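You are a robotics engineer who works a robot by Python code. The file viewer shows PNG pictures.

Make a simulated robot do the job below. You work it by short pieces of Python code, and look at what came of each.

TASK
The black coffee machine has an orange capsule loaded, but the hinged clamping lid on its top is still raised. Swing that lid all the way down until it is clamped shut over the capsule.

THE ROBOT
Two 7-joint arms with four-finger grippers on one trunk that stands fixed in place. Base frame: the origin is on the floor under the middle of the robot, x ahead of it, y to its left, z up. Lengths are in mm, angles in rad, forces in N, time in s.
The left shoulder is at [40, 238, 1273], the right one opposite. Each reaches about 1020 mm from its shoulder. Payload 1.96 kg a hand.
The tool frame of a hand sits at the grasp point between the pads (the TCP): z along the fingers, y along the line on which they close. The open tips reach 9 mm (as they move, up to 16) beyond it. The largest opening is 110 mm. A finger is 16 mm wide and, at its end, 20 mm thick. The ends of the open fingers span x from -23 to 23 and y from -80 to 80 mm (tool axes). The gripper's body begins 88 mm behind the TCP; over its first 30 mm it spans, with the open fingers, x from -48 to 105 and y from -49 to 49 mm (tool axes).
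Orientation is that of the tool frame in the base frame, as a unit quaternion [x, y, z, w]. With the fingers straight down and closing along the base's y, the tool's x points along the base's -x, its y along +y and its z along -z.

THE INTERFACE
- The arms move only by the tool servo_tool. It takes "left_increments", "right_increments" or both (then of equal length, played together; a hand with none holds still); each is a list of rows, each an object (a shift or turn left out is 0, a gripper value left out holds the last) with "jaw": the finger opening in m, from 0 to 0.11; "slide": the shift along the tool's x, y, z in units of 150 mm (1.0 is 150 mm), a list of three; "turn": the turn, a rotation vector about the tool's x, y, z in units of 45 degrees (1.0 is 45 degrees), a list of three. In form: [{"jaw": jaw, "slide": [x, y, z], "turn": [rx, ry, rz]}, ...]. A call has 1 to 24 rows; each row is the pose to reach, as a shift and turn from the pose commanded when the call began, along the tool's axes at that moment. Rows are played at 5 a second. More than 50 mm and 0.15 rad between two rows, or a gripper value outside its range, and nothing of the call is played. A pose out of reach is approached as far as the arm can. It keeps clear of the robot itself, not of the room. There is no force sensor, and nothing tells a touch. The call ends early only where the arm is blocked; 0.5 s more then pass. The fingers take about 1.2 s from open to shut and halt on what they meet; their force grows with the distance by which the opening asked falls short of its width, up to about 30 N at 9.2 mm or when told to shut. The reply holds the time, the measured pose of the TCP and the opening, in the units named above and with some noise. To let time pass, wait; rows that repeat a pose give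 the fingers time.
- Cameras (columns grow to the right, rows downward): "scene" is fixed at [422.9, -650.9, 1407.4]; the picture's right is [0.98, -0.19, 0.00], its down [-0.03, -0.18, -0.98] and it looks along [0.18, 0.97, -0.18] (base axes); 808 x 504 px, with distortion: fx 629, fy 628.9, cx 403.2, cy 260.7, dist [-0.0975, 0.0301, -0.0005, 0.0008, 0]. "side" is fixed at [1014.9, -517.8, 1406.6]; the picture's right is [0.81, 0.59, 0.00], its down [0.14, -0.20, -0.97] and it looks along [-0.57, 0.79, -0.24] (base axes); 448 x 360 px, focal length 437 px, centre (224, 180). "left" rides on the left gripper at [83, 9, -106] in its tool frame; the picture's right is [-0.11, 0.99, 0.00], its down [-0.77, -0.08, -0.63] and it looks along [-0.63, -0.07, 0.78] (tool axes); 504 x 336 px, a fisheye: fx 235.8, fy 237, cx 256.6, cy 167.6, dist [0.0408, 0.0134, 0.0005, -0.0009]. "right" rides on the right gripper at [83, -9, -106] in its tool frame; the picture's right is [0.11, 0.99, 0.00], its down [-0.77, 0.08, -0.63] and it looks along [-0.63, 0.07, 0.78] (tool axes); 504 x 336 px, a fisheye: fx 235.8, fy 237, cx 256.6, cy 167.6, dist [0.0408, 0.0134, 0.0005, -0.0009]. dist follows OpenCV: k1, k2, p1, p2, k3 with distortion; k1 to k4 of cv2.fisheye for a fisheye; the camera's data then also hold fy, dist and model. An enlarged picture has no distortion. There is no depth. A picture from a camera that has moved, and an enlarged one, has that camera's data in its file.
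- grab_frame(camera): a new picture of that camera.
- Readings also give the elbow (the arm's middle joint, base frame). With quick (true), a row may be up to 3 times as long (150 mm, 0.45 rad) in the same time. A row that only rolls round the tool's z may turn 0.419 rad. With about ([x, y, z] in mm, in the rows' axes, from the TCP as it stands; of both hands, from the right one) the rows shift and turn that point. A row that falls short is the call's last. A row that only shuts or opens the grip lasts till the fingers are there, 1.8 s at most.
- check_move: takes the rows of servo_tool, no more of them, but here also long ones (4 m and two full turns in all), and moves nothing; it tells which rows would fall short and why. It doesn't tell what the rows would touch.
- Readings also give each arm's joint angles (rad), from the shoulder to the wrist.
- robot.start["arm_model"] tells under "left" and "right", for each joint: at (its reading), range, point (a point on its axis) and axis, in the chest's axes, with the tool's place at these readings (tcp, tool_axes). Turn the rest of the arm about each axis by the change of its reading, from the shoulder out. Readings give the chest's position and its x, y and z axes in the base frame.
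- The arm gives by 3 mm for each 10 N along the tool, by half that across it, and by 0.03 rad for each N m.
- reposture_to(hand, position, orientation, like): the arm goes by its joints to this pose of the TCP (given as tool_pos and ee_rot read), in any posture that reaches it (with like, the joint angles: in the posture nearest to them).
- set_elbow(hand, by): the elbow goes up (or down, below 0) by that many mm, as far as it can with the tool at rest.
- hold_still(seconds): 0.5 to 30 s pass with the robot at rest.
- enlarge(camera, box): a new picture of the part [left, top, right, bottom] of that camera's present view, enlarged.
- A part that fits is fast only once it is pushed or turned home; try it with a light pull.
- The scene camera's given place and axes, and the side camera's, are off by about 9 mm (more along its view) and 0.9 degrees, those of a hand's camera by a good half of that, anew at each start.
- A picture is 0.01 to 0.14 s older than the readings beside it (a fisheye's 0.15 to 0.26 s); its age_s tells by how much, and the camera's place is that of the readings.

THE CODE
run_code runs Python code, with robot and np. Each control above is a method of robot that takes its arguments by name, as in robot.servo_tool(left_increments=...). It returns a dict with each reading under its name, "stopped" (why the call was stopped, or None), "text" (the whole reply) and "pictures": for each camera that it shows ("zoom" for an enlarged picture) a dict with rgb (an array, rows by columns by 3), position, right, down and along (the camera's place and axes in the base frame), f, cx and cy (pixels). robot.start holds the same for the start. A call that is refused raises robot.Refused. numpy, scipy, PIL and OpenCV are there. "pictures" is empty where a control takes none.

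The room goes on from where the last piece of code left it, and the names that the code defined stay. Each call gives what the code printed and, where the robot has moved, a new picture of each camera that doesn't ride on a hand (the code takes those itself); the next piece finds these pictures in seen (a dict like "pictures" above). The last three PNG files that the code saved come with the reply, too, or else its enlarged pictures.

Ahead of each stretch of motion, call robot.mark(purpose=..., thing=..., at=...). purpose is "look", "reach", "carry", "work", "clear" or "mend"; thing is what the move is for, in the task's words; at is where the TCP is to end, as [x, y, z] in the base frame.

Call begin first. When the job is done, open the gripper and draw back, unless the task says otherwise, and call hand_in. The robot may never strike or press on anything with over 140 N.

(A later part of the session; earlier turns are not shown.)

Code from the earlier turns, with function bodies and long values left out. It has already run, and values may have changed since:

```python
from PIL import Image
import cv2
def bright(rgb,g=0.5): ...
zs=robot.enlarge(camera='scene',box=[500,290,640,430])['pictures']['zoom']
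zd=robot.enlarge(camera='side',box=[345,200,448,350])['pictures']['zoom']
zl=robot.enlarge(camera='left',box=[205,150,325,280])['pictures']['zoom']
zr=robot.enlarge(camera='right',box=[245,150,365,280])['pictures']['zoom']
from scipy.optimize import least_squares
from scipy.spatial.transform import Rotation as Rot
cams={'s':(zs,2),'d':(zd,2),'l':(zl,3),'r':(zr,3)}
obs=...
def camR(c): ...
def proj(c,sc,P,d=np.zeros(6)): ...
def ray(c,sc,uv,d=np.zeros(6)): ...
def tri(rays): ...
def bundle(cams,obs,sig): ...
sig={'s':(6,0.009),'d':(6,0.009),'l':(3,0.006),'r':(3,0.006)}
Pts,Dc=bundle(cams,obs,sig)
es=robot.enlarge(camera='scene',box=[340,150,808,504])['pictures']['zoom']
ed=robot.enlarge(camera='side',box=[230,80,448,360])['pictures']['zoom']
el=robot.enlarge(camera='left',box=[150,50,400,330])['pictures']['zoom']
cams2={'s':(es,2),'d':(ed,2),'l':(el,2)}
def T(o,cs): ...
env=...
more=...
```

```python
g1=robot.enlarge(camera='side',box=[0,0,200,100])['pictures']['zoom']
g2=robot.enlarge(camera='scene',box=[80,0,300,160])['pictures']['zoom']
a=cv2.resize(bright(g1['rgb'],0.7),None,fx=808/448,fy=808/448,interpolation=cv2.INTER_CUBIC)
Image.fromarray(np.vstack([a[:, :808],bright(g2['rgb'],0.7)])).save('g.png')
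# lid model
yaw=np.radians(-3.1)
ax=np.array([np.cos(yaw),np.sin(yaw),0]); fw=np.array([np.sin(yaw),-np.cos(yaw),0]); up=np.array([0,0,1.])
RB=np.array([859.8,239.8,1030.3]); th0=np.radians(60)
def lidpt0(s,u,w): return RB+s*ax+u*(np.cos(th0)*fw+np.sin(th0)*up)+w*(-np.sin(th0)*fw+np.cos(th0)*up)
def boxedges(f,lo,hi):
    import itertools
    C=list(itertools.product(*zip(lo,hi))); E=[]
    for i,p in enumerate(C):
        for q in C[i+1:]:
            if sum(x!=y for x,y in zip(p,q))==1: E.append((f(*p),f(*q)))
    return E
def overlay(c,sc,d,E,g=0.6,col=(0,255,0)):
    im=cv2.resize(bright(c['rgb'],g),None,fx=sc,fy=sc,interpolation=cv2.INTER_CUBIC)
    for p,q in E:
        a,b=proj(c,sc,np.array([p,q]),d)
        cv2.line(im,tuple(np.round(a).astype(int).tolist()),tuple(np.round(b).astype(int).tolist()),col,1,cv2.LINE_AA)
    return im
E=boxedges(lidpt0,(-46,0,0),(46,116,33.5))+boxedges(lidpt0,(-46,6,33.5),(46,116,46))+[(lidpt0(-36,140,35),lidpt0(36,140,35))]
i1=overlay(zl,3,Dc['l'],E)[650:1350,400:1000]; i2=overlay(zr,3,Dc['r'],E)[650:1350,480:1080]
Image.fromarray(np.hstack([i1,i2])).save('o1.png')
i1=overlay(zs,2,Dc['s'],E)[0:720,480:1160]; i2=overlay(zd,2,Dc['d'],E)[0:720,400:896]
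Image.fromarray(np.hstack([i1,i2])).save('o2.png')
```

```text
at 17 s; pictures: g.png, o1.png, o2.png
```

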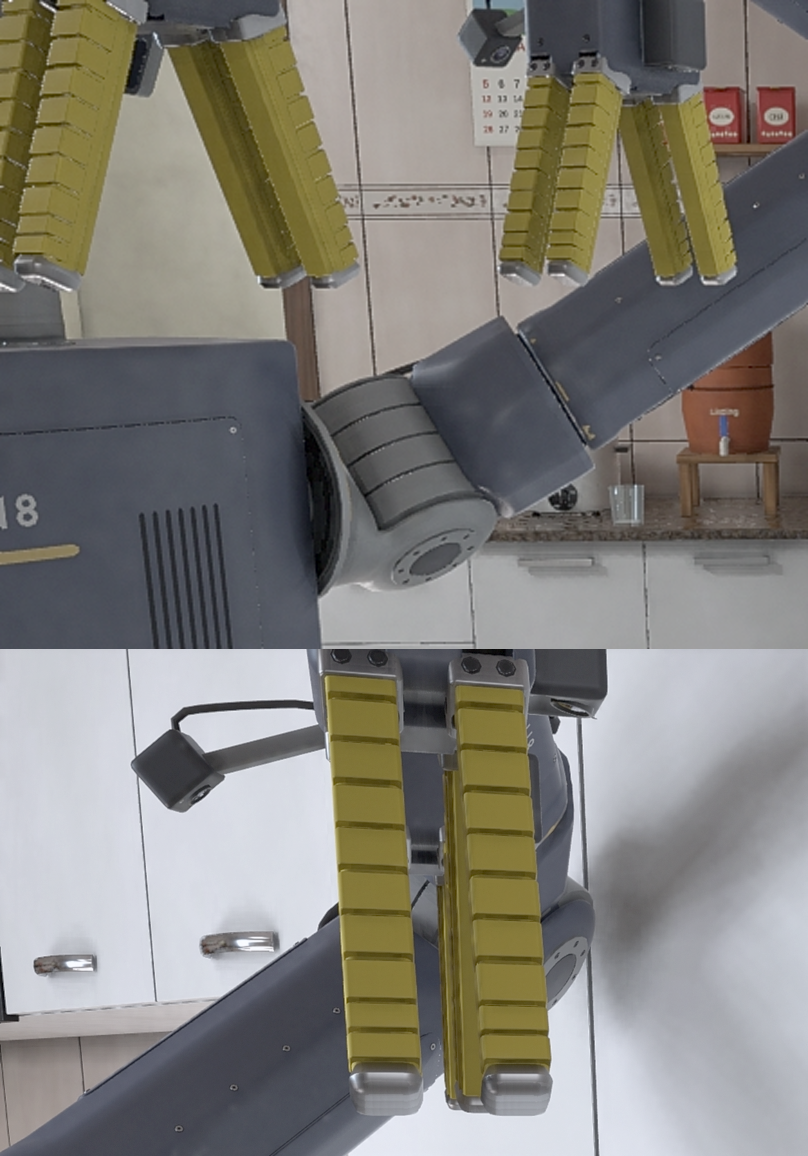

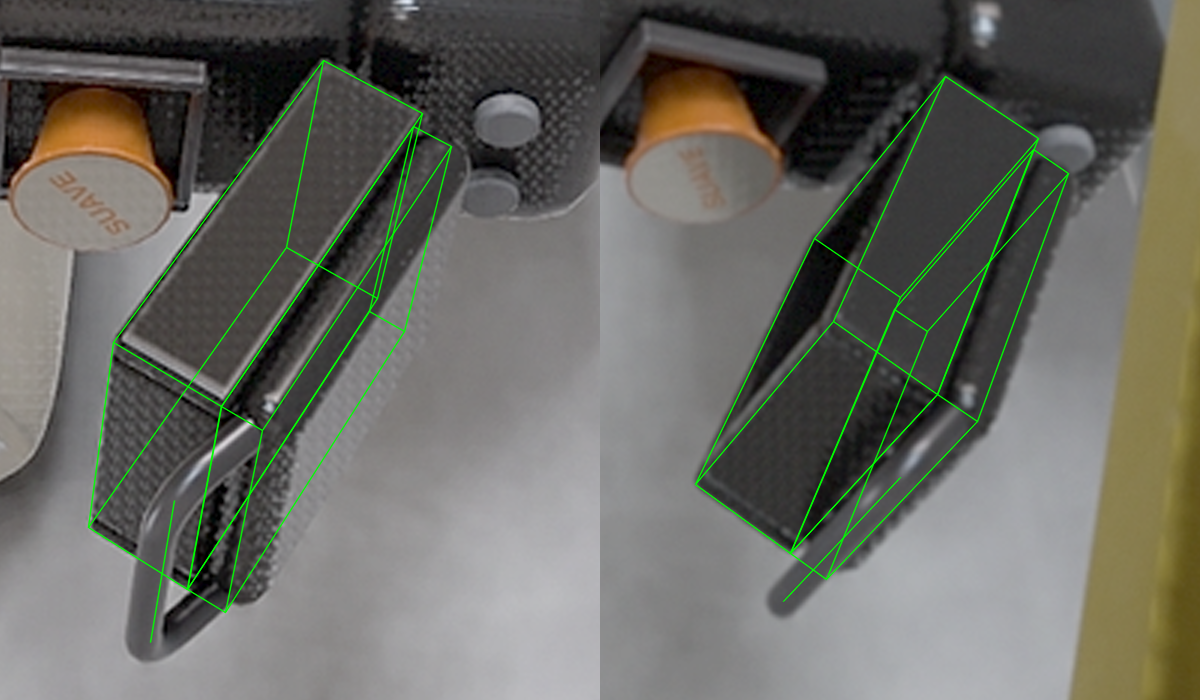

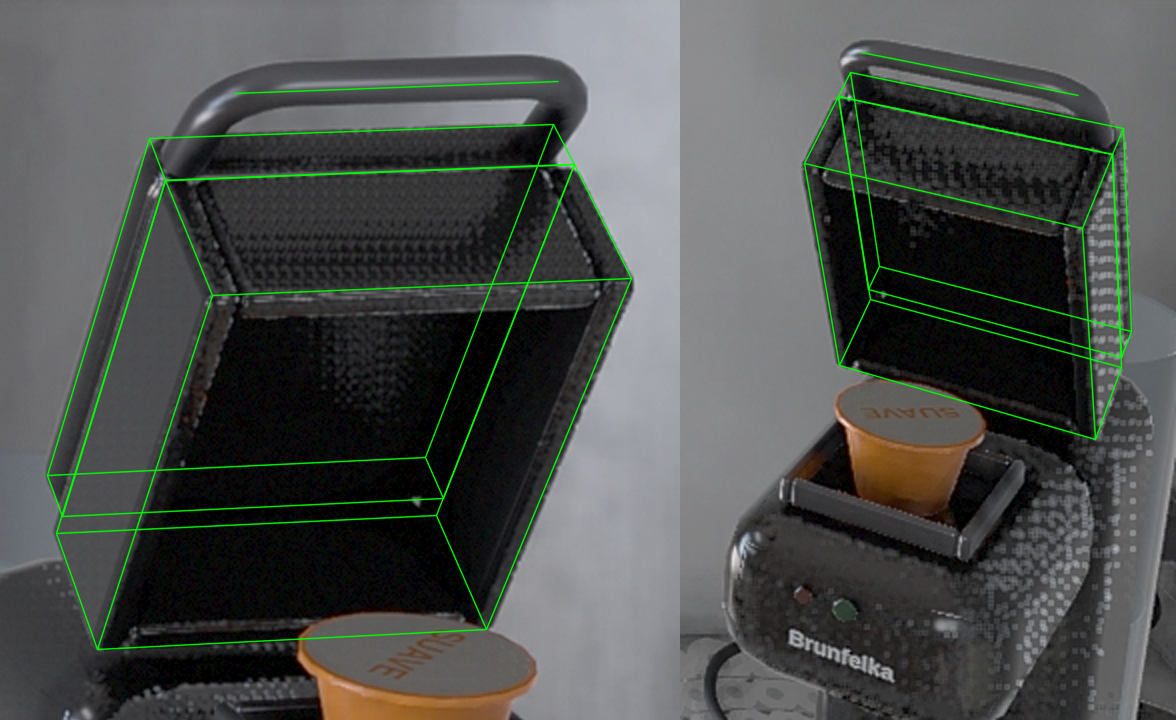

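```python
zl2=robot.enlarge(camera='left',box=[235,205,295,275])['pictures']['zoom']
zr2=robot.enlarge(camera='right',box=[275,200,335,270])['pictures']['zoom']
E=[(lidpt0(s,6,w),lidpt0(s,116,w)) for s in(-38,38) for w in (54,)]+[(lidpt0(-38,u,54),lidpt0(38,u,54)) for u in (6,116)]
Image.fromarray(np.hstack([overlay(zl2,2,Dc['l'],[],0.6),overlay(zl2,2,Dc['l'],E,0.6)])).save('o1.png')
Image.fromarray(np.hstack([overlay(zr2,2,Dc['r'],[],0.6),overlay(zr2,2,Dc['r'],E,0.6)])).save('o2.png')
```

```text
at 20 s; pictures: none, as the robot has not moved
```

View /workdir/runs/start0/o1.png

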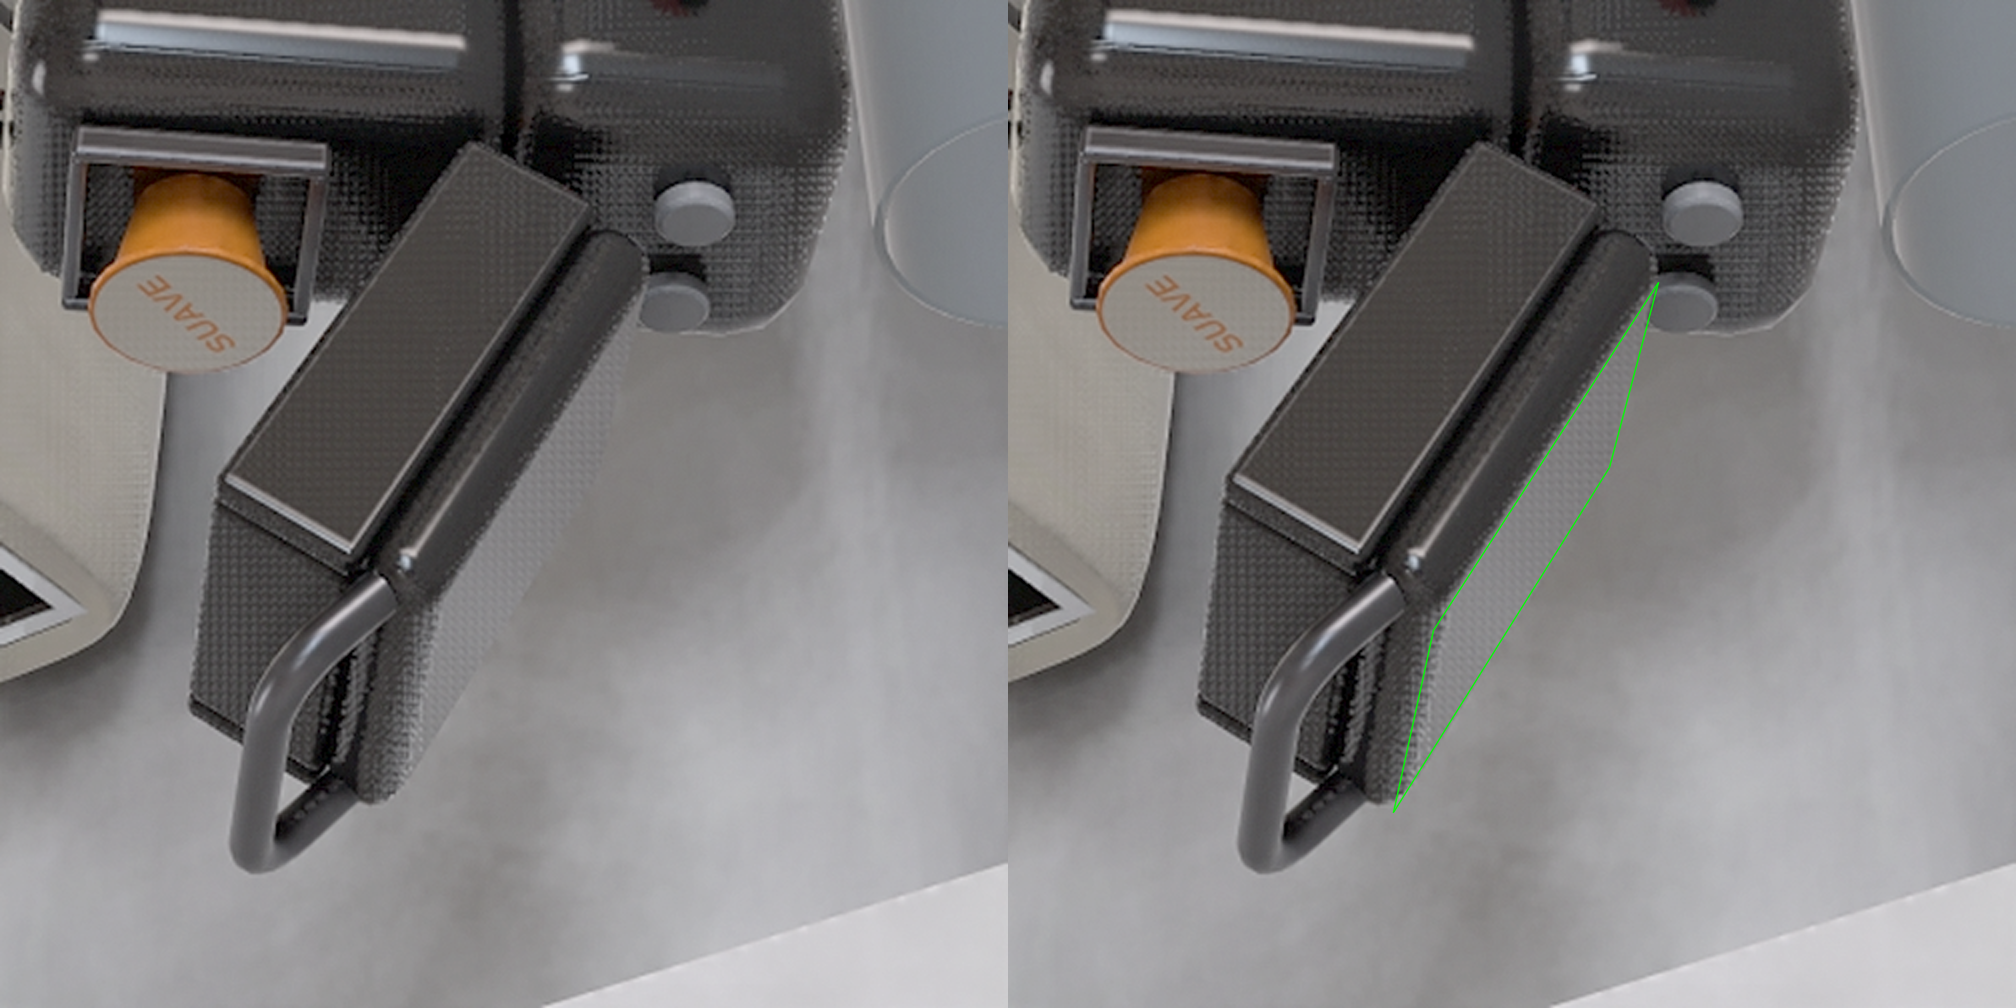

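View /workdir/runs/start0/o2.png

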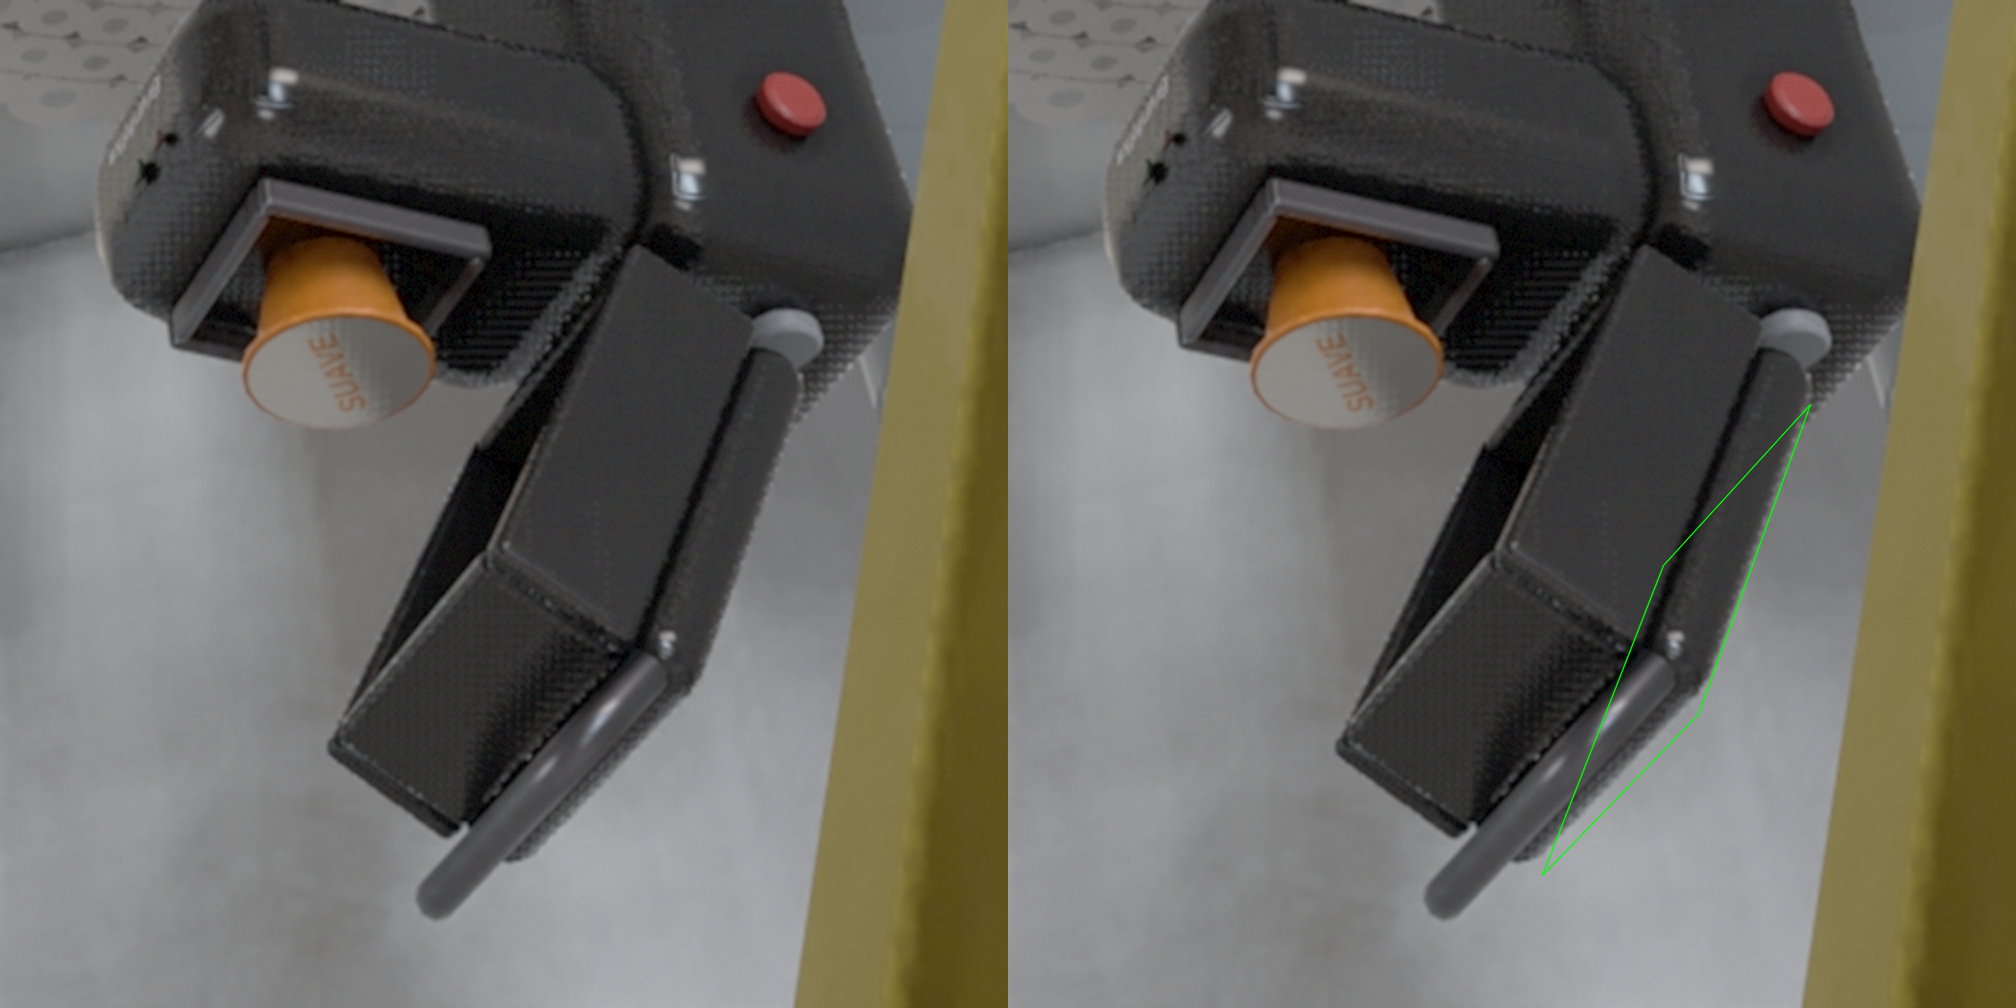

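```python
def Rof(a,p,r=0):
    a,p,r=np.radians([a,p,r])
    z=np.array([np.cos(p)*np.cos(a),np.cos(p)*np.sin(a),-np.sin(p)]); x=np.array([-np.sin(p)*np.cos(a),-np.sin(p)*np.sin(a),-np.cos(p)]); y=np.cross(z,x)
    return np.stack([np.cos(r)*x+np.sin(r)*y,-np.sin(r)*x+np.cos(r)*y,z],1)
cmdP=np.array(robot.start['right_tool_pos'],float); cmdR=Rot.from_quat(robot.start['right_ee_rot']).as_matrix()
def mkrows(poses,jaws=None,P0=None,R0=None):
    P0=cmdP if P0 is None else P0; R0=cmdR if R0 is None else R0
    rows=[]
    for i,(P,R) in enumerate(poses):
        r={'slide':(R0.T@(P-P0)/150).tolist(),'turn':(Rot.from_matrix(R0.T@R).as_rotvec()/(np.pi/4)).tolist()}
        if jaws is not None: r['jaw']=float(jaws[i])
        rows.append(r)
    return rows
def steps(poses):
    pp=[(cmdP,cmdR)]+list(poses)
    return [(round(float(np.linalg.norm(b[0]-a[0])),1),round(float(Rot.from_matrix(a[1].T@b[1]).magnitude()),3)) for a,b in zip(pp,pp[1:])]
def bez(C,t):
    C=np.array(C,float)
    while len(C)>1: C=C[:-1]*(1-t)+C[1:]*t
    return C[0]
# hinge guess and lid frame
HU,HW=-9.0,1.0   # hinge in lid coordinates (u,w)
H=lidpt0(0,HU,HW); print('hinge',H)
def lidpt(s,u,w,th):
    th=np.radians(th); u=u-HU; w=w-HW
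    return H+s*ax+u*(np.cos(th)*fw+np.sin(th)*up)+w*(-np.sin(th)*fw+np.cos(th)*up)
print('closed front top',lidpt(0,116,53,0),'closed bottom',lidpt(0,116,0,0),'contact at 60',lidpt(-39,98,53,60))
N=22
Cp=[cmdP,(500,-60,1335),(600,205,1178),(765,250,1162)]
def ease(t): return 0.35*t+0.65*(t*t*(3-2*t))
app=[]
for i in range(1,N+1):
    t=ease(i/N); k=1-(1-t)**1.25
    a=9.5+(10-9.5)*k+18*np.sin(np.pi*k)
    app.append((bez(Cp,t),Rof(a,90+(6-90)*k)))
print(steps(app))
ncab=np.array([-0.795,-0.607,0]); 
for P,R in app:
    W=P-228*R[:,2]; print(P.round(),W.round(),'cab',round((P+16*R[:,2]-np.array([845,114.5,0]))@ncab),'lefthand',round(np.linalg.norm((W-[309,194,0])[:2])),round(np.linalg.norm((P-[309,194,0])[:2])))
r=robot.check_move(right_increments=mkrows(app)); print(r)
```

```text
hinge [ 860.09018828  245.15817314 1023.00577137]
closed front top [ 853.33033666  120.34108935 1075.00577137] closed bottom [ 853.33033666  120.34108935 1022.00577137] contact at 60 [ 820.68939019  238.81295739 1141.67048957]
[(10.4, 0.043), (14.4, 0.059), (18.3, 0.073), (22.1, 0.083), (25.9, 0.091), (29.5, 0.096), (32.9, 0.098), (35.9, 0.098), (38.2, 0.097), (39.9, 0.095), (40.6, 0.094), (40.4, 0.093), (39.3, 0.092), (37.4, 0.089), (34.9, 0.085), (31.8, 0.078), (28.5, 0.07), (24.9, 0.06), (21.4, 0.049), (17.8, 0.037), (14.1, 0.025), (10.2, 0.013)]
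[ 360.  -98. 1408.] [ 352. -100. 1636.] cab 515 lefthand 297 297
[ 372.  -94. 1402.] [ 353.  -98. 1629.] cab 502 lefthand 295 295
[ 386.  -87. 1393.] [ 354.  -96. 1618.] cab 485 lefthand 293 291
[ 403.  -77. 1382.] [ 356.  -92. 1604.] cab 465 lefthand 290 287
[ 421.  -64. 1369.] [ 359.  -87. 1587.] cab 441 lefthand 286 282
[ 441.  -48. 1354.] [ 363.  -81. 1566.] cab 414 lefthand 280 276
[ 462.  -29. 1338.] [ 368.  -72. 1541.] cab 384 lefthand 273 270
[ 484.   -6. 1320.] [ 374.  -61. 1513.] cab 352 lefthand 263 266
[ 506.   19. 1302.] [ 382.  -46. 1482.] cab 318 lefthand 251 264
[ 529.   45. 1283.] [ 390.  -27. 1449.] cab 282 lefthand 236 265
[ 552.   73. 1264.] [ 400.   -5. 1415.] cab 246 lefthand 219 271
[ 575.  101. 1246.] [ 410.   20. 1381.] cab 210 lefthand 201 282
[ 599.  128. 1229.] [ 421.   47. 1347.] cab 175 lefthand 185 297
[ 622.  153. 1214.] [ 433.   75. 1316.] cab 140 lefthand 172 315
[ 645.  175. 1201.] [ 446.  103. 1287.] cab 108 lefthand 165 336
[ 667.  195. 1190.] [ 461.  129. 1261.] cab 78 lefthand 165 358
[ 688.  212. 1180.] [ 476.  152. 1239.] cab 51 lefthand 172 380
[ 708.  225. 1174.] [ 492.  171. 1221.] cab 27 lefthand 184 400
[ 726.  235. 1169.] [ 507.  187. 1207.] cab 7 lefthand 198 419
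[ 742.  242. 1165.] [ 521.  198. 1196.] cab -10 lefthand 212 436
[ 755.  247. 1163.] [ 533.  206. 1189.] cab -23 lefthand 224 449
[ 765.  250. 1162.] [ 542.  211. 1186.] cab -33 lefthand 233 459
{'stopped': None, 'text': "right hand would fall short: row 17, 18, 19, 20, 21, 22 (row 17: the arm would meet the robot's body; short by 15.0 mm and 0.035 rad; another posture of the arm reaches the last pose)", 'right hand would fall short': "row 17, 18, 19, 20, 21, 22 (row 17: the arm would meet the robot's body; short by 15.0 mm and 0.035 rad; another posture of the arm reaches the last pose)", 'pictures': {}}
at 23 s; pictures: scene, side
```

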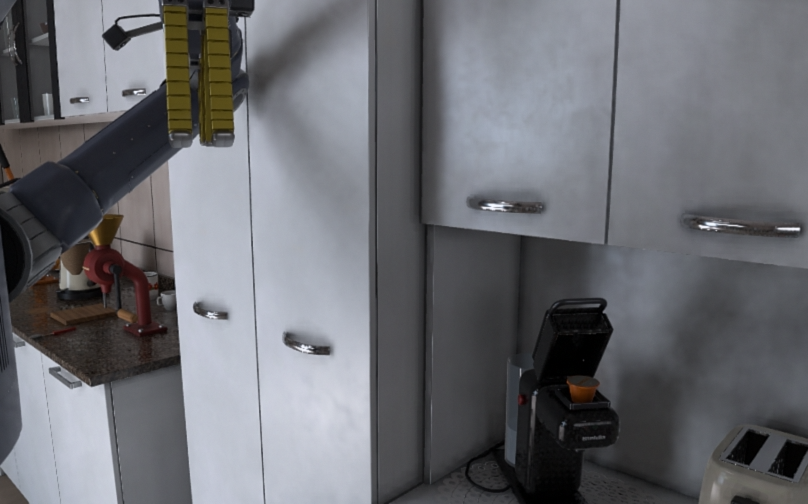

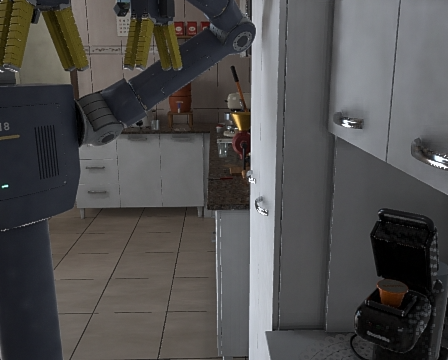

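```python
AM=robot.start['arm_model']; chest=np.array([0,0,1273.3])
def fk(h,q):
    m=AM[h]; Rc=np.eye(3); tc=np.zeros(3); pts=[]; axs=[]
    for i in range(7):
        p=Rc@np.array(m['point'][i])+tc; a=Rc@np.array(m['axis'][i]); a/=np.linalg.norm(a)
        pts.append(p+chest); axs.append(a)
        Ri=Rot.from_rotvec(a*(q[i]-m['at'][i])).as_matrix()
        Rc=Ri@Rc; tc=Ri@(tc-p)+p
    return Rc@np.array(m['tcp'])+tc+chest, Rc@np.array(m['tool_axes']).T, np.array(pts), np.array(axs)
def ik(h,q,P,R,it=60):
    q=np.array(q,float); rg=np.array(AM[h]['range'])
    for _ in range(it):
        p,r,pts,axs=fk(h,q)
        e=np.r_[(P-p)/300,Rot.from_matrix(R@r.T).as_rotvec()]
        if np.linalg.norm(e)<1e-4: break
        J=np.vstack([np.cross(axs,p-pts).T/300,axs.T])
        dq=J.T@np.linalg.solve(J@J.T+1e-4*np.eye(6),e)
        q=np.clip(q+dq*min(1,0.2/np.abs(dq).max()),rg[:,0],rg[:,1])
    return q,np.linalg.norm(e)
q=np.array(AM['right']['at'])
for P,R in app:
    q,e=ik('right',q,P,R); pts=fk('right',q)[2]
    print(q.round(2),round(e,4),'elbow',pts[3].round(),'w',pts[5].round())
print(fk('left',AM['left']['at'])[2].round())
```

```text
[ 2.27  0.52 -1.36  1.97 -1.61  2.24 -2.53] 0.0 elbow [ 341. -430. 1537.] w [ 352. -100. 1636.]
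[ 2.26  0.52 -1.36  1.98 -1.65  2.2  -2.55] 0.0 elbow [ 344. -430. 1534.] w [ 353.  -98. 1628.]
[ 2.25  0.52 -1.37  2.   -1.69  2.15 -2.55] 0.0 elbow [ 349. -429. 1529.] w [ 354.  -96. 1618.]
[ 2.22  0.51 -1.37  2.02 -1.74  2.09 -2.55] 0.0 elbow [ 356. -427. 1522.] w [ 356.  -92. 1604.]
[ 2.19  0.51 -1.37  2.05 -1.81  2.02 -2.54] 0.0 elbow [ 365. -424. 1512.] w [ 359.  -87. 1587.]
[ 2.15  0.49 -1.37  2.08 -1.89  1.94 -2.51] 0.0 elbow [ 376. -420. 1500.] w [ 363.  -81. 1566.]
[ 2.1   0.48 -1.38  2.11 -1.98  1.86 -2.47] 0.0 elbow [ 389. -412. 1486.] w [ 368.  -72. 1541.]
[ 2.06  0.45 -1.41  2.13 -2.09  1.78 -2.42] 0.0 elbow [ 402. -402. 1470.] w [ 375.  -61. 1513.]
[ 2.01  0.42 -1.44  2.14 -2.22  1.7  -2.35] 0.0 elbow [ 417. -388. 1454.] w [ 382.  -46. 1482.]
[ 1.96  0.38 -1.48  2.14 -2.38  1.65 -2.27] 0.0001 elbow [ 431. -370. 1437.] w [ 391.  -27. 1449.]
[ 1.92  0.32 -1.54  2.12 -2.54  1.61 -2.19] 0.0 elbow [ 445. -347. 1420.] w [ 400.   -5. 1415.]
[ 1.87  0.26 -1.59  2.08 -2.7   1.59 -2.1 ] 0.0 elbow [ 456. -321. 1402.] w [ 410.   20. 1380.]
[ 1.83  0.2  -1.65  2.02 -2.86  1.59 -2.03] 0.0 elbow [ 466. -293. 1385.] w [ 421.   47. 1347.]
[ 2.01  0.08 -1.93  1.94 -2.86  1.38 -1.65] 0.0043 elbow [ 446. -241. 1452.] w [ 433.   75. 1315.]
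[ 2.16 -0.1  -2.19  1.85 -2.86  1.23 -1.28] 0.0118 elbow [ 414. -166. 1501.] w [ 446.  103. 1286.]
[ 2.23 -0.27 -2.36  1.75 -2.86  1.16 -1.03] 0.0096 elbow [ 387.  -97. 1511.] w [ 461.  129. 1261.]
[ 2.21 -0.37 -2.44  1.65 -2.86  1.16 -0.94] 0.0018 elbow [ 379.  -57. 1495.] w [ 476.  152. 1239.]
[ 2.15 -0.4  -2.46  1.55 -2.86  1.2  -0.97] 0.0345 elbow [ 388.  -46. 1471.] w [ 495.  168. 1223.]
[ 2.09 -0.4  -2.47  1.45 -2.86  1.23 -1.01] 0.0984 elbow [ 399.  -46. 1449.] w [ 518.  175. 1213.]
[ 2.04 -0.4  -2.48  1.37 -2.86  1.25 -1.04] 0.1512 elbow [ 408.  -47. 1431.] w [ 538.  179. 1205.]
[ 2.   -0.4  -2.49  1.31 -2.86  1.24 -1.07] 0.1872 elbow [ 414.  -47. 1417.] w [ 554.  181. 1199.]
[ 1.98 -0.4  -2.5   1.26 -2.86  1.24 -1.08] 0.2037 elbow [ 417.  -47. 1407.] w [ 565.  182. 1196.]
[[  40.  161. 1273.]
 [  40.  238. 1273.]
 [ 115.  328. 1337.]
 [ 299.  513. 1507.]
 [ 316.  416. 1566.]
 [ 309.  195. 1641.]
 [ 309.  195. 1586.]]
at 23 s; pictures: none, as the robot has not moved
```

```python
rng=np.random.default_rng(0)
def swivel(h,q):
    pts=fk(h,q)[2]; S=pts[1]; W=pts[5]; E=pts[3]; d=(W-S)/np.linalg.norm(W-S)
    u=np.array([0,0,1.])-d*d[2]; u/=np.linalg.norm(u); v=np.cross(d,u)
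    return np.degrees(np.arctan2((E-S)@v,(E-S)@u))   # 0 up, +90 right
def sols(h,P,R,n=70):
    rg=np.array(AM[h]['range']); out=[]
    for _ in range(n):
        q,e=ik(h,rng.uniform(rg[:,0],rg[:,1]),np.array(P,float),R,it=70)
        if e<1e-3: out.append((np.sign(q[5]),round(swivel(h,q)),q))
    out.sort(key=lambda o:(o[0],o[1])); return out
for P,R in [((840,260,1165),Rof(15,8)),((845,160,1100),Rof(22,25))]:
    print(P); last=None
    for s,sw,q in sols('right',P,R,60):
        if last and last[0]==s and abs(last[1]-sw)<10: continue
        last=(s,sw); print(s,sw,q.round(2),fk('right',q)[2][3].round())
print(swivel('right',AM['right']['at']))
```

```text
(840, 260, 1165)
-1.0 56 [ 1.7  -0.31 -2.13  0.93  0.6  -0.99  2.22] [ 451.  -76. 1310.]
-1.0 77 [ 1.57 -0.25 -1.83  0.93  0.45 -1.05  2.01] [ 460.  -96. 1263.]
-1.0 133 [ 1.18 -0.31 -1.02  0.93 -0.03 -1.01  1.37] [ 428.  -76. 1132.]
1.0 154 [ 1.06 -0.4  -0.73  0.93  2.44  0.93 -2.52] [ 401.  -45. 1101.]
(845, 160, 1100)
-1.0 -179 [ 0.9  -0.4  -0.27  1.16  0.2  -1.15  0.4 ] [ 376.  -57. 1047.]
-1.0 27 [ 1.92 -0.24 -2.57  1.16  0.67 -0.53  2.38] [ 450. -116. 1391.]
-1.0 71 [ 1.63 -0.01 -1.91  1.16  0.75 -0.82  1.72] [ 482. -203. 1287.]
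-1.0 104 [ 1.35  0.01 -1.4   1.16  0.66 -1.01  1.33] [ 474. -212. 1183.]
-1.0 144 [ 1.06 -0.14 -0.8   1.16  0.45 -1.15  0.87] [ 431. -155. 1081.]
-1.0 157 [ 0.99 -0.22 -0.62  1.16  0.37 -1.16  0.71] [ 412. -124. 1061.]
-1.0 172 [ 0.93 -0.33 -0.41  1.16  0.27 -1.16  0.52] [ 390.  -84. 1048.]
1.0 -179 [ 0.9  -0.4  -0.27  1.16  2.71  1.15  2.91] [ 376.  -57. 1047.]
1.0 27 [ 1.92 -0.24 -2.57  1.16 -2.74  0.53 -1.03] [ 450. -116. 1391.]
1.0 73 [ 1.61 -0.   -1.88  1.16 -2.83  0.84 -1.89] [ 482. -205. 1280.]
83.07705128062166
at 23 s; pictures: none, as the robot has not moved
```

```python
def sdf_rbox(p,lo,hi,r):
    c=(np.array(lo)+hi)/2; h=(np.array(hi)-lo)/2-r; q=np.abs(p-c)-h
    return np.linalg.norm(np.maximum(q,0),axis=-1)+np.minimum(q.max(-1),0)-r
def sdf_seg(p,a,b,r):
    a=np.array(a,float);b=np.array(b,float); t=np.clip((p-a)@(b-a)/((b-a)@(b-a)),0,1)
    return np.linalg.norm(p-a-t[:,None]*(b-a),axis=1)-r
def lidaxes(th):
    t=np.radians(th); return np.stack([ax,np.cos(t)*fw+np.sin(t)*up,-np.sin(t)*fw+np.cos(t)*up],1)
def tolid(P,th): return (P-H)@lidaxes(th)+[0,HU,HW]
hp=[(-40,113,42),(-40,132,38.5),(-31,141,36),(31,141,36),(40,132,38.5),(40,113,42)]
def lidsdf(P,th):
    p=tolid(P,th); d=np.minimum(sdf_rbox(p,(-46,0,0),(46,116,33.5),1),sdf_rbox(p,(-46,3,33),(46,116,53),7))
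    for a,b in zip(hp,hp[1:]): d=np.minimum(d,sdf_seg(p,a,b,5.5))
    return d
FP=np.array([(x,sy*(20+(14-z)*0.14)*f,z) for z in np.r_[14:-89:-2.] for x in(23,7,-7,-23) for sy in(-1,1) for f in(1,0.5,0)])
BP=np.array([(x,y,z) for z in np.r_[-88:-119:-6.] for x in(-48,0,48) for y in(-49,-25,0,25,49)]+[(55*np.cos(a),55*np.sin(a),z) for z in np.r_[-120:-175:-6.] for a in np.linspace(0,6.28,17)]+[(70*np.cos(a),70*np.sin(a),z) for z in np.r_[-180:-290:-10.] for a in np.linspace(0,6.28,17)])
def cabclear(P,R):
    Q=np.vstack([FP,BP])@R.T+P
    a=(Q-[845,114.5,0])@ncab; b=1272-Q[:,2]
    d=np.where((a>0)&(b>0),np.hypot(a,b),np.maximum(a,b))
    hh=sdf_seg(Q,np.array([702,292,1314])+22*ncab,np.array([784,192,1314])+22*ncab,14)
    return round(d.min()),round(hh.min())
CT=np.array([23,-20,14.])
def touch(th,R,s,u,gap=0):
    from scipy.optimize import brentq
    f=lambda w: lidsdf(FP@R.T+lidpt(s,u,w,th)-R@CT,th).min()-gap
    w=brentq(f,50,110); P=lidpt(s,u,w,th)-R@CT
    Q=FP@R.T+P; i=lidsdf(Q,th).argmin()
    return P,tolid(Q[i],th),FP[i]
def approach(Pe,Re,a1,p1,N=20):
    Cp=[cmdP,cmdP+[110,40,-70],Pe-150*np.array([np.cos(np.radians(a1)),np.sin(np.radians(a1)),-0.25]),Pe]; out=[]
    for i in range(1,N+1):
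        t=ease(i/N); out.append((bez(Cp,t),Rof(9.5+(a1-9.5)*t,90+(p1-90)*t)))
    return out
for a1,p1 in[(20,22),(25,22),(25,26),(30,20),(30,24),(35,20),(35,24)]:
    R=Rof(a1,p1); P,c,f=touch(60,R,-18,84,10)
    Pe,_,_=touch(0,R,-2,102)
    A=approach(P,R,a1,p1)
    q=np.array(AM['right']['at'])
    for Pp,Rp in A: q,e=ik('right',q,Pp,Rp)
    r=robot.check_move(right_increments=mkrows(A+[(touch(30,R,-10,92)[0],R),(Pe,R)]))
    print(a1,p1,P.round(),c.round(),f.round(),cabclear(P,R),q.round(2),round(swivel('right',q)),'\n   ',r['text'])
```

```text
20 22 [ 832.  277. 1165.] [-44. 102.  62.] [ 23. -24. -18.] (10, 12) [ 1.58 -0.26 -1.68  0.88 -2.86  0.96 -2.09] 84 
    every row is in reach
25 22 [ 831.  278. 1166.] [-45. 106.  62.] [ 23. -25. -22.] (10, 14) [ 1.55 -0.22 -1.6   0.91 -2.85  0.89 -2.18] 89 
    right hand would fall short: row 22 (row 22: joint 5 at its end (1 is at the shoulder); short by 20.0 mm and 0.0 rad; another posture of the arm reaches the last pose)
25 26 [ 832.  278. 1166.] [-44. 108.  62.] [ 23. -25. -22.] (2, 1) [ 1.57 -0.24 -1.59  0.86 -2.72  0.9  -2.3 ] 89 
    every row is in reach
30 20 [ 829.  279. 1168.] [-46. 108.  61.] [ 23. -26. -26.] (13, 23) [ 1.51 -0.18 -1.55  0.95 -2.86  0.8  -2.23] 93 
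    right hand would fall short: row 22 (row 22: joint 5 at its end (1 is at the shoulder); short by 61.0 mm and 0.0 rad; another posture of the arm reaches the last pose)
30 24 [ 830.  279. 1167.] [-46. 110.  62.] [ 23. -26. -26.] (5, 9) [ 1.53 -0.2  -1.54  0.91 -2.72  0.82 -2.35] 93 
    every row is in reach
35 20 [ 827.  281. 1169.] [-47. 112.  61.] [ 23. -26. -30.] (12, 23) [ 1.49 -0.16 -1.49  0.96 -2.76  0.72 -2.35] 97 
    every row is in reach
35 24 [ 829.  280. 1169.] [-45. 113.  62.] [ 23. -26. -28.] (4, 10) [ 1.51 -0.18 -1.49  0.91 -2.63  0.75 -2.48] 96 
    every row is in reach
at 28 s; pictures: scene, side
```

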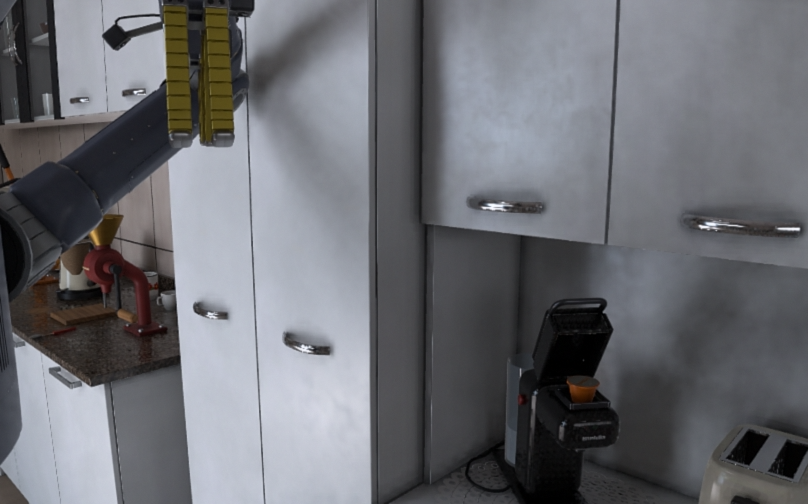

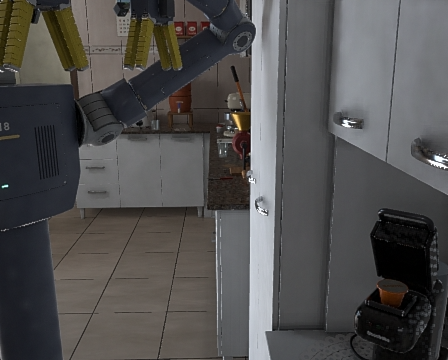

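```python
def sweep_par(th):
    k=np.clip((60-th)/60,0,1); k2=min(1,k/0.85)
    return Rof(35-5*k2,18+15*k2,4*k2),-23+17*k2,66+34*k2
def sweep_pose(th,gap=0):
    R,s,u=sweep_par(th); P,c,f=touch(th,R,s,u,gap); return P,R,c,f
Ppre,Rpre,c,f=sweep_pose(60,11)
Pent=Ppre-85*Rpre[:,2]+np.array([0,0,-8])
print('pre',Ppre.round(),c.round(),f,cabclear(Ppre,Rpre),'entry',Pent.round(),cabclear(Pent,Rpre))
N=19
Cp=[cmdP,cmdP+[95,45,-75],Pent-130*np.array([0.82,0.57,-0.22]),Pent]; A=[]
for i in range(1,N+1):
    t=ease(i/N); A.append((bez(Cp,t),Rof(9.5+(35-9.5)*t,90+(18-90)*t)))
print(steps(A))
q=np.array(AM['right']['at'])
for P,R in A:
    q,e=ik('right',q,P,R); W=P-228*R[:,2]
    print(P.round(),W.round(),cabclear(P,R),round(np.linalg.norm((W-[309,194,0])[:2])),q.round(2),round(e,3),round(lidsdf(np.vstack([FP,BP])@R.T+P,60).min()))
S=[(Ppre,Rpre)]
for th in (60,50,40,30,20,10,5,0):
    P,R,c,f=sweep_pose(th); S.append((P,R)); q,e=ik('right',q,P,R)
    print(th,P.round(),c.round(),f.round(),cabclear(P,R),q.round(2),round(e,3))
print(robot.check_move(right_increments=mkrows(A[1::2]+A[-1:]+S+[(S[-1][0]-[0,0,12],S[-1][1])]))['text'])
print(robot.check_move(right_increments=mkrows(A))['text'])
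```

```text
pre [ 822.  289. 1153.] [-49.  91.  61.] [ 23.  -25.6 -26. ] (31, 39) entry [ 756.  243. 1171.] (66, 63)
[(9.5, 0.031), (14.3, 0.044), (19.6, 0.056), (25.1, 0.066), (30.7, 0.074), (36.1, 0.081), (40.8, 0.086), (44.5, 0.09), (46.9, 0.092), (47.8, 0.093), (47.1, 0.092), (44.9, 0.09), (41.3, 0.086), (36.7, 0.081), (31.3, 0.074), (25.7, 0.066), (20.1, 0.056), (14.7, 0.044), (9.7, 0.032)]
[ 358.  -98. 1408.] [ 351.  -99. 1635.] (451, 451) 296 [ 2.27  0.52 -1.36  1.97 -1.6   2.24 -2.51] 0.0 567
[ 368.  -92. 1400.] [ 352.  -95. 1627.] (445, 441) 292 [ 2.26  0.51 -1.36  1.98 -1.64  2.21 -2.51] 0.0 553
[ 382.  -83. 1389.] [ 354.  -89. 1615.] (434, 423) 286 [ 2.24  0.5  -1.37  2.   -1.68  2.16 -2.49] 0.0 534
[ 400.  -70. 1376.] [ 359.  -80. 1600.] (418, 400) 279 [ 2.22  0.49 -1.37  2.02 -1.74  2.1  -2.47] 0.0 509
[ 421.  -54. 1361.] [ 365.  -69. 1581.] (399, 371) 269 [ 2.19  0.46 -1.39  2.03 -1.8   2.04 -2.44] 0.0 479
[ 445.  -34. 1344.] [ 374.  -55. 1559.] (375, 338) 257 [ 2.15  0.44 -1.41  2.04 -1.89  1.97 -2.41] 0.0 444
[ 472.  -10. 1325.] [ 385.  -38. 1534.] (340, 301) 245 [ 2.11  0.4  -1.44  2.04 -1.99  1.89 -2.38] 0.0 405
[ 502.   16. 1305.] [ 400.  -20. 1505.] (301, 262) 233 [ 2.06  0.36 -1.47  2.02 -2.09  1.81 -2.35] 0.0 362
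[ 533.   45. 1285.] [ 4.160e+02 -1.000e+00  1.475e+03] (259, 221) 222 [ 2.01  0.32 -1.51  2.   -2.21  1.73 -2.31] 0.0 318
[ 565.   75. 1265.] [ 434.   19. 1443.] (216, 182) 215 [ 1.95  0.27 -1.54  1.96 -2.33  1.65 -2.28] 0.0 274
[ 596.  104. 1246.] [ 454.   38. 1411.] (175, 147) 213 [ 1.9   0.23 -1.58  1.9  -2.44  1.56 -2.26] 0.0 230
[ 627.  132. 1229.] [ 474.   56. 1380.] (138, 119) 215 [ 1.84  0.19 -1.6   1.84 -2.56  1.48 -2.23] 0.0 188
[ 655.  158. 1214.] [ 495.   72. 1351.] (108, 101) 222 [ 1.78  0.15 -1.61  1.76 -2.66  1.39 -2.21] 0.0 150
[ 681.  181. 1201.] [ 514.   86. 1324.] (87, 91) 232 [ 1.72  0.12 -1.62  1.69 -2.75  1.3  -2.2 ] 0.0 116
[ 703.  201. 1191.] [ 532.   97. 1300.] (77, 77) 243 [ 1.66  0.09 -1.62  1.61 -2.83  1.21 -2.18] 0.0 89
[ 722.  216. 1183.] [ 548.  106. 1279.] (72, 67) 254 [ 1.67  0.06 -1.68  1.54 -2.86  1.09 -2.07] 0.003 69
[ 737.  228. 1177.] [ 561.  112. 1263.] (71, 63) 265 [ 1.75  0.02 -1.85  1.48 -2.86  0.93 -1.84] 0.028 55
[ 748.  237. 1173.] [ 571.  116. 1250.] (70, 63) 274 [ 1.81 -0.03 -1.98  1.44 -2.86  0.83 -1.62] 0.087 46
[ 756.  243. 1171.] [ 578.  118. 1242.] (66, 63) 280 [ 1.82 -0.06 -2.03  1.41 -2.86  0.78 -1.51] 0.148 39
60 [ 822.  277. 1146.] [-43.  84.  52.] [ 23. -24. -16.] (40, 49) [ 1.71 -0.19 -2.05  1.01 -2.84  0.53 -1.58] 0.0
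50 [ 825.  254. 1152.] [-42.  97.  52.] [ 23. -25. -20.] (35, 45) [ 1.76 -0.16 -2.09  1.05 -2.71  0.52 -1.61] 0.0
40 [ 829.  229. 1150.] [-40. 107.  53.] [ 23. -25. -22.] (38, 48) [ 1.8  -0.13 -2.13  1.08 -2.59  0.5  -1.65] 0.0
30 [ 832.  205. 1143.] [-13.  86.  53.] [ 23. -20.  14.] (43, 53) [ 1.83 -0.11 -2.18  1.11 -2.47  0.48 -1.69] 0.0
20 [ 836.  184. 1134.] [-10.  93.  53.] [ 23. -20.  14.] (49, 56) [ 1.85 -0.1  -2.22  1.11 -2.34  0.46 -1.74] 0.0
10 [ 840.  165. 1121.] [-6. 99. 53.] [ 23. -20.  14.] (58, 62) [ 1.86 -0.09 -2.27  1.11 -2.2   0.43 -1.81] 0.0
5 [ 841.  158. 1112.] [ -6. 100.  53.] [ 23. -20.  14.] (67, 70) [ 1.85 -0.08 -2.27  1.12 -2.23  0.44 -1.79] 0.0
0 [ 840.  153. 1103.] [ -6. 100.  53.] [ 23. -20.  14.] (76, 79) [ 1.83 -0.07 -2.26  1.13 -2.28  0.44 -1.77] 0.0
right hand would fall short: row 9, 10, 11 (row 9: joint 5 at its end (1 is at the shoulder); short by 17.0 mm and 0.052 rad; another posture of the arm reaches the last pose)
right hand would fall short: row 18, 19 (row 18: joint 5 at its end (1 is at the shoulder); short by 7.0 mm and 0.035 rad; another posture of the arm reaches the last pose)
at 31 s; pictures: scene, side
```

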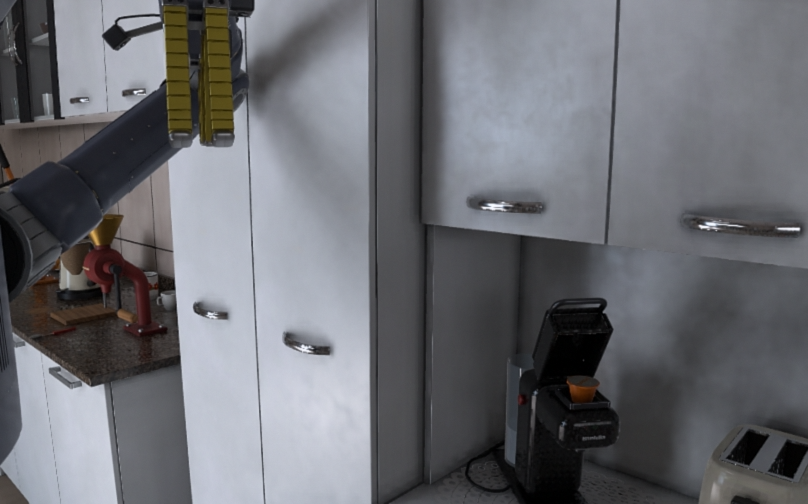

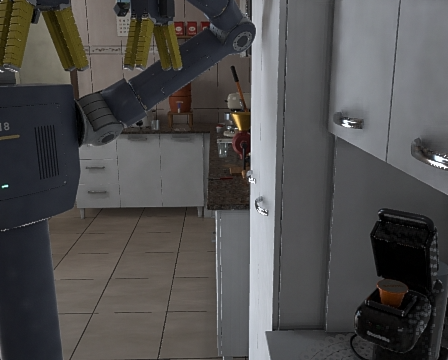

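```python
def sweep_par(th):
    k=np.clip((60-th)/60,0,1); k2=min(1,k/0.9)
    return Rof(34-6*k2,20.5+13*k2,4*k2),-25+19*k2,63+37*k2**1.35
Ppre,Rpre,c,f=sweep_pose(60,11)
Rent=Rof(34,28); Pent=Ppre-80*Rpre[:,2]+np.array([0,0,-14])
print('pre',Ppre.round(),c.round(),f,cabclear(Ppre,Rpre),'entry',Pent.round(),cabclear(Pent,Rent))
N=19
Cp=[cmdP,cmdP+[95,45,-75],Pent-130*np.array([0.82,0.55,-0.22]),Pent]; A=[]
for i in range(1,N+1):
    t=ease(i/N); A.append((bez(Cp,t),Rof(9.5+(34-9.5)*t,90+(28-90)*t)))
print(steps(A))
q=np.array(AM['right']['at'])
for P,R in A:
    q,e=ik('right',q,P,R); W=P-228*R[:,2]
    print(P.round(),W.round(),cabclear(P,R),round(np.linalg.norm((W-[309,194,0])[:2])),q.round(2),round(e,3),round(lidsdf(np.vstack([FP,BP])@R.T+P,60).min()))
S=[]
for t in (.33,.66,1):
    P=Pent+(Ppre-Pent)*t; R=Rof(34,28-7.5*t); S.append((P,R)); q,e=ik('right',q,P,R)
    print(P.round(),cabclear(P,R),q.round(2),round(e,3),round(lidsdf(np.vstack([FP,BP])@R.T+P,60).min()))
for th in (60,50,40,30,20,10,5,0):
    P,R,c,f=sweep_pose(th); S.append((P,R)); q,e=ik('right',q,P,R)
    print(th,P.round(),c.round(),f.round(),cabclear(P,R),q.round(2),round(e,3))
print(robot.check_move(right_increments=mkrows(A[1::2]+A[-1:]+S+[(S[-1][0]-[0,0,12],S[-1][1])]))['text'])
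print(robot.check_move(right_increments=mkrows(A))['text'])
```

```text
pre [ 821.  289. 1149.] [-49.  86.  61.] [ 23.   -25.04 -22.  ] (29, 34) entry [ 759.  247. 1163.] (47, 48)
[(9.5, 0.027), (14.4, 0.039), (19.7, 0.049), (25.4, 0.057), (31.2, 0.065), (36.7, 0.07), (41.6, 0.075), (45.4, 0.078), (47.9, 0.08), (48.8, 0.081), (48.0, 0.08), (45.6, 0.078), (41.9, 0.075), (37.1, 0.07), (31.6, 0.065), (25.8, 0.057), (20.1, 0.049), (14.7, 0.039), (9.6, 0.027)]
[ 358.  -98. 1408.] [ 352.  -99. 1635.] (450, 451) 296 [ 2.27  0.52 -1.36  1.97 -1.6   2.24 -2.52] 0.0 567
[ 368.  -92. 1400.] [ 354.  -94. 1627.] (444, 440) 292 [ 2.26  0.51 -1.36  1.98 -1.63  2.21 -2.51] 0.0 553
[ 382.  -83. 1389.] [ 358.  -88. 1616.] (432, 423) 286 [ 2.24  0.5  -1.37  1.99 -1.67  2.17 -2.5 ] 0.0 533
[ 400.  -70. 1376.] [ 364.  -78. 1601.] (415, 399) 278 [ 2.21  0.48 -1.38  2.   -1.72  2.11 -2.48] 0.0 508
[ 421.  -53. 1360.] [ 373.  -66. 1582.] (394, 371) 268 [ 2.18  0.46 -1.4   2.01 -1.79  2.05 -2.46] 0.0 478
[ 446.  -33. 1342.] [ 384.  -50. 1561.] (369, 337) 256 [ 2.14  0.42 -1.42  2.01 -1.86  1.98 -2.44] 0.0 442
[ 473.   -9. 1323.] [ 398.  -32. 1536.] (339, 300) 243 [ 2.1   0.39 -1.44  1.99 -1.95  1.91 -2.41] 0.0 402
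[ 503.   19. 1302.] [ 414.  -12. 1510.] (298, 259) 232 [ 2.06  0.34 -1.48  1.97 -2.04  1.84 -2.39] 0.0 359
[ 535.   48. 1281.] [ 432.    9. 1481.] (256, 219) 222 [ 2.01  0.3  -1.51  1.93 -2.14  1.76 -2.37] 0.0 313
[ 567.   78. 1260.] [ 452.   30. 1451.] (212, 180) 217 [ 1.95  0.25 -1.54  1.88 -2.24  1.67 -2.35] 0.0 268
[ 599.  108. 1241.] [ 472.   51. 1422.] (171, 146) 217 [ 1.9   0.2  -1.57  1.82 -2.33  1.59 -2.34] 0.0 224
[ 629.  137. 1223.] [ 493.   71. 1393.] (135, 120) 221 [ 1.84  0.15 -1.59  1.74 -2.42  1.51 -2.33] 0.0 181
[ 658.  163. 1207.] [ 513.   88. 1366.] (107, 99) 230 [ 1.79  0.11 -1.6   1.67 -2.5   1.42 -2.33] 0.0 141
[ 683.  187. 1194.] [ 532.  103. 1342.] (90, 75) 241 [ 1.74  0.07 -1.61  1.59 -2.57  1.33 -2.32] 0.0 107
[ 706.  206. 1183.] [ 549.  114. 1321.] (79, 60) 253 [ 1.69  0.04 -1.6   1.51 -2.62  1.25 -2.32] 0.0 80
[ 725.  222. 1175.] [ 564.  123. 1303.] (72, 52) 265 [ 1.65  0.02 -1.6   1.44 -2.67  1.17 -2.32] 0.0 61
[ 740.  233. 1169.] [ 576.  129. 1288.] (59, 51) 275 [ 1.61 -0.   -1.59  1.39 -2.7   1.1  -2.31] 0.0 49
[ 751.  242. 1165.] [ 586.  132. 1278.] (51, 50) 284 [ 1.59 -0.02 -1.58  1.34 -2.73  1.05 -2.31] 0.0 41
[ 759.  247. 1163.] [ 592.  135. 1270.] (47, 48) 289 [ 1.57 -0.03 -1.57  1.31 -2.75  1.01 -2.31] 0.0 35
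[ 780.  261. 1159.] (37, 44) [ 1.54 -0.07 -1.56  1.21 -2.78  0.93 -2.3 ] 0.0 22
[ 800.  275. 1154.] (34, 42) [ 1.5  -0.12 -1.54  1.09 -2.8   0.84 -2.3 ] 0.0 12
[ 821.  289. 1149.] (29, 34) [ 1.47 -0.18 -1.52  0.95 -2.82  0.74 -2.3 ] 0.0 11
60 [ 821.  278. 1143.] [-42.  80.  52.] [ 23. -24. -12.] (38, 44) [ 1.46 -0.15 -1.52  0.99 -2.84  0.74 -2.28] 0.0
50 [ 825.  257. 1146.] [-41.  88.  53.] [ 23. -24. -16.] (34, 40) [ 1.49 -0.12 -1.53  1.02 -2.78  0.79 -2.31] 0.0
40 [ 828.  234. 1145.] [-40.  98.  53.] [ 23. -25. -20.] (37, 43) [ 1.5  -0.08 -1.54  1.06 -2.72  0.83 -2.34] 0.0
30 [ 832.  211. 1140.] [-14.  80.  53.] [ 23. -20.  14.] (42, 48) [ 1.52 -0.04 -1.55  1.08 -2.67  0.86 -2.36] 0.0
20 [ 836.  189. 1133.] [-11.  88.  53.] [ 23. -20.  14.] (47, 52) [ 1.52 -0.01 -1.56  1.1  -2.63  0.89 -2.38] 0.0
10 [ 840.  168. 1120.] [-7. 96. 53.] [ 23. -20.  14.] (57, 59) [ 1.52  0.02 -1.56  1.1  -2.59  0.91 -2.4 ] 0.0
5 [ 841.  159. 1112.] [ -6. 100.  53.] [ 23. -20.  14.] (64, 66) [ 1.51  0.03 -1.57  1.11 -2.58  0.92 -2.41] 0.0
0 [ 841.  154. 1103.] [ -6. 100.  53.] [ 23. -20.  14.] (74, 75) [ 1.5   0.04 -1.57  1.12 -2.59  0.91 -2.4 ] 0.0
every row is in reach
every row is in reach
at 34 s; pictures: scene, side
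```

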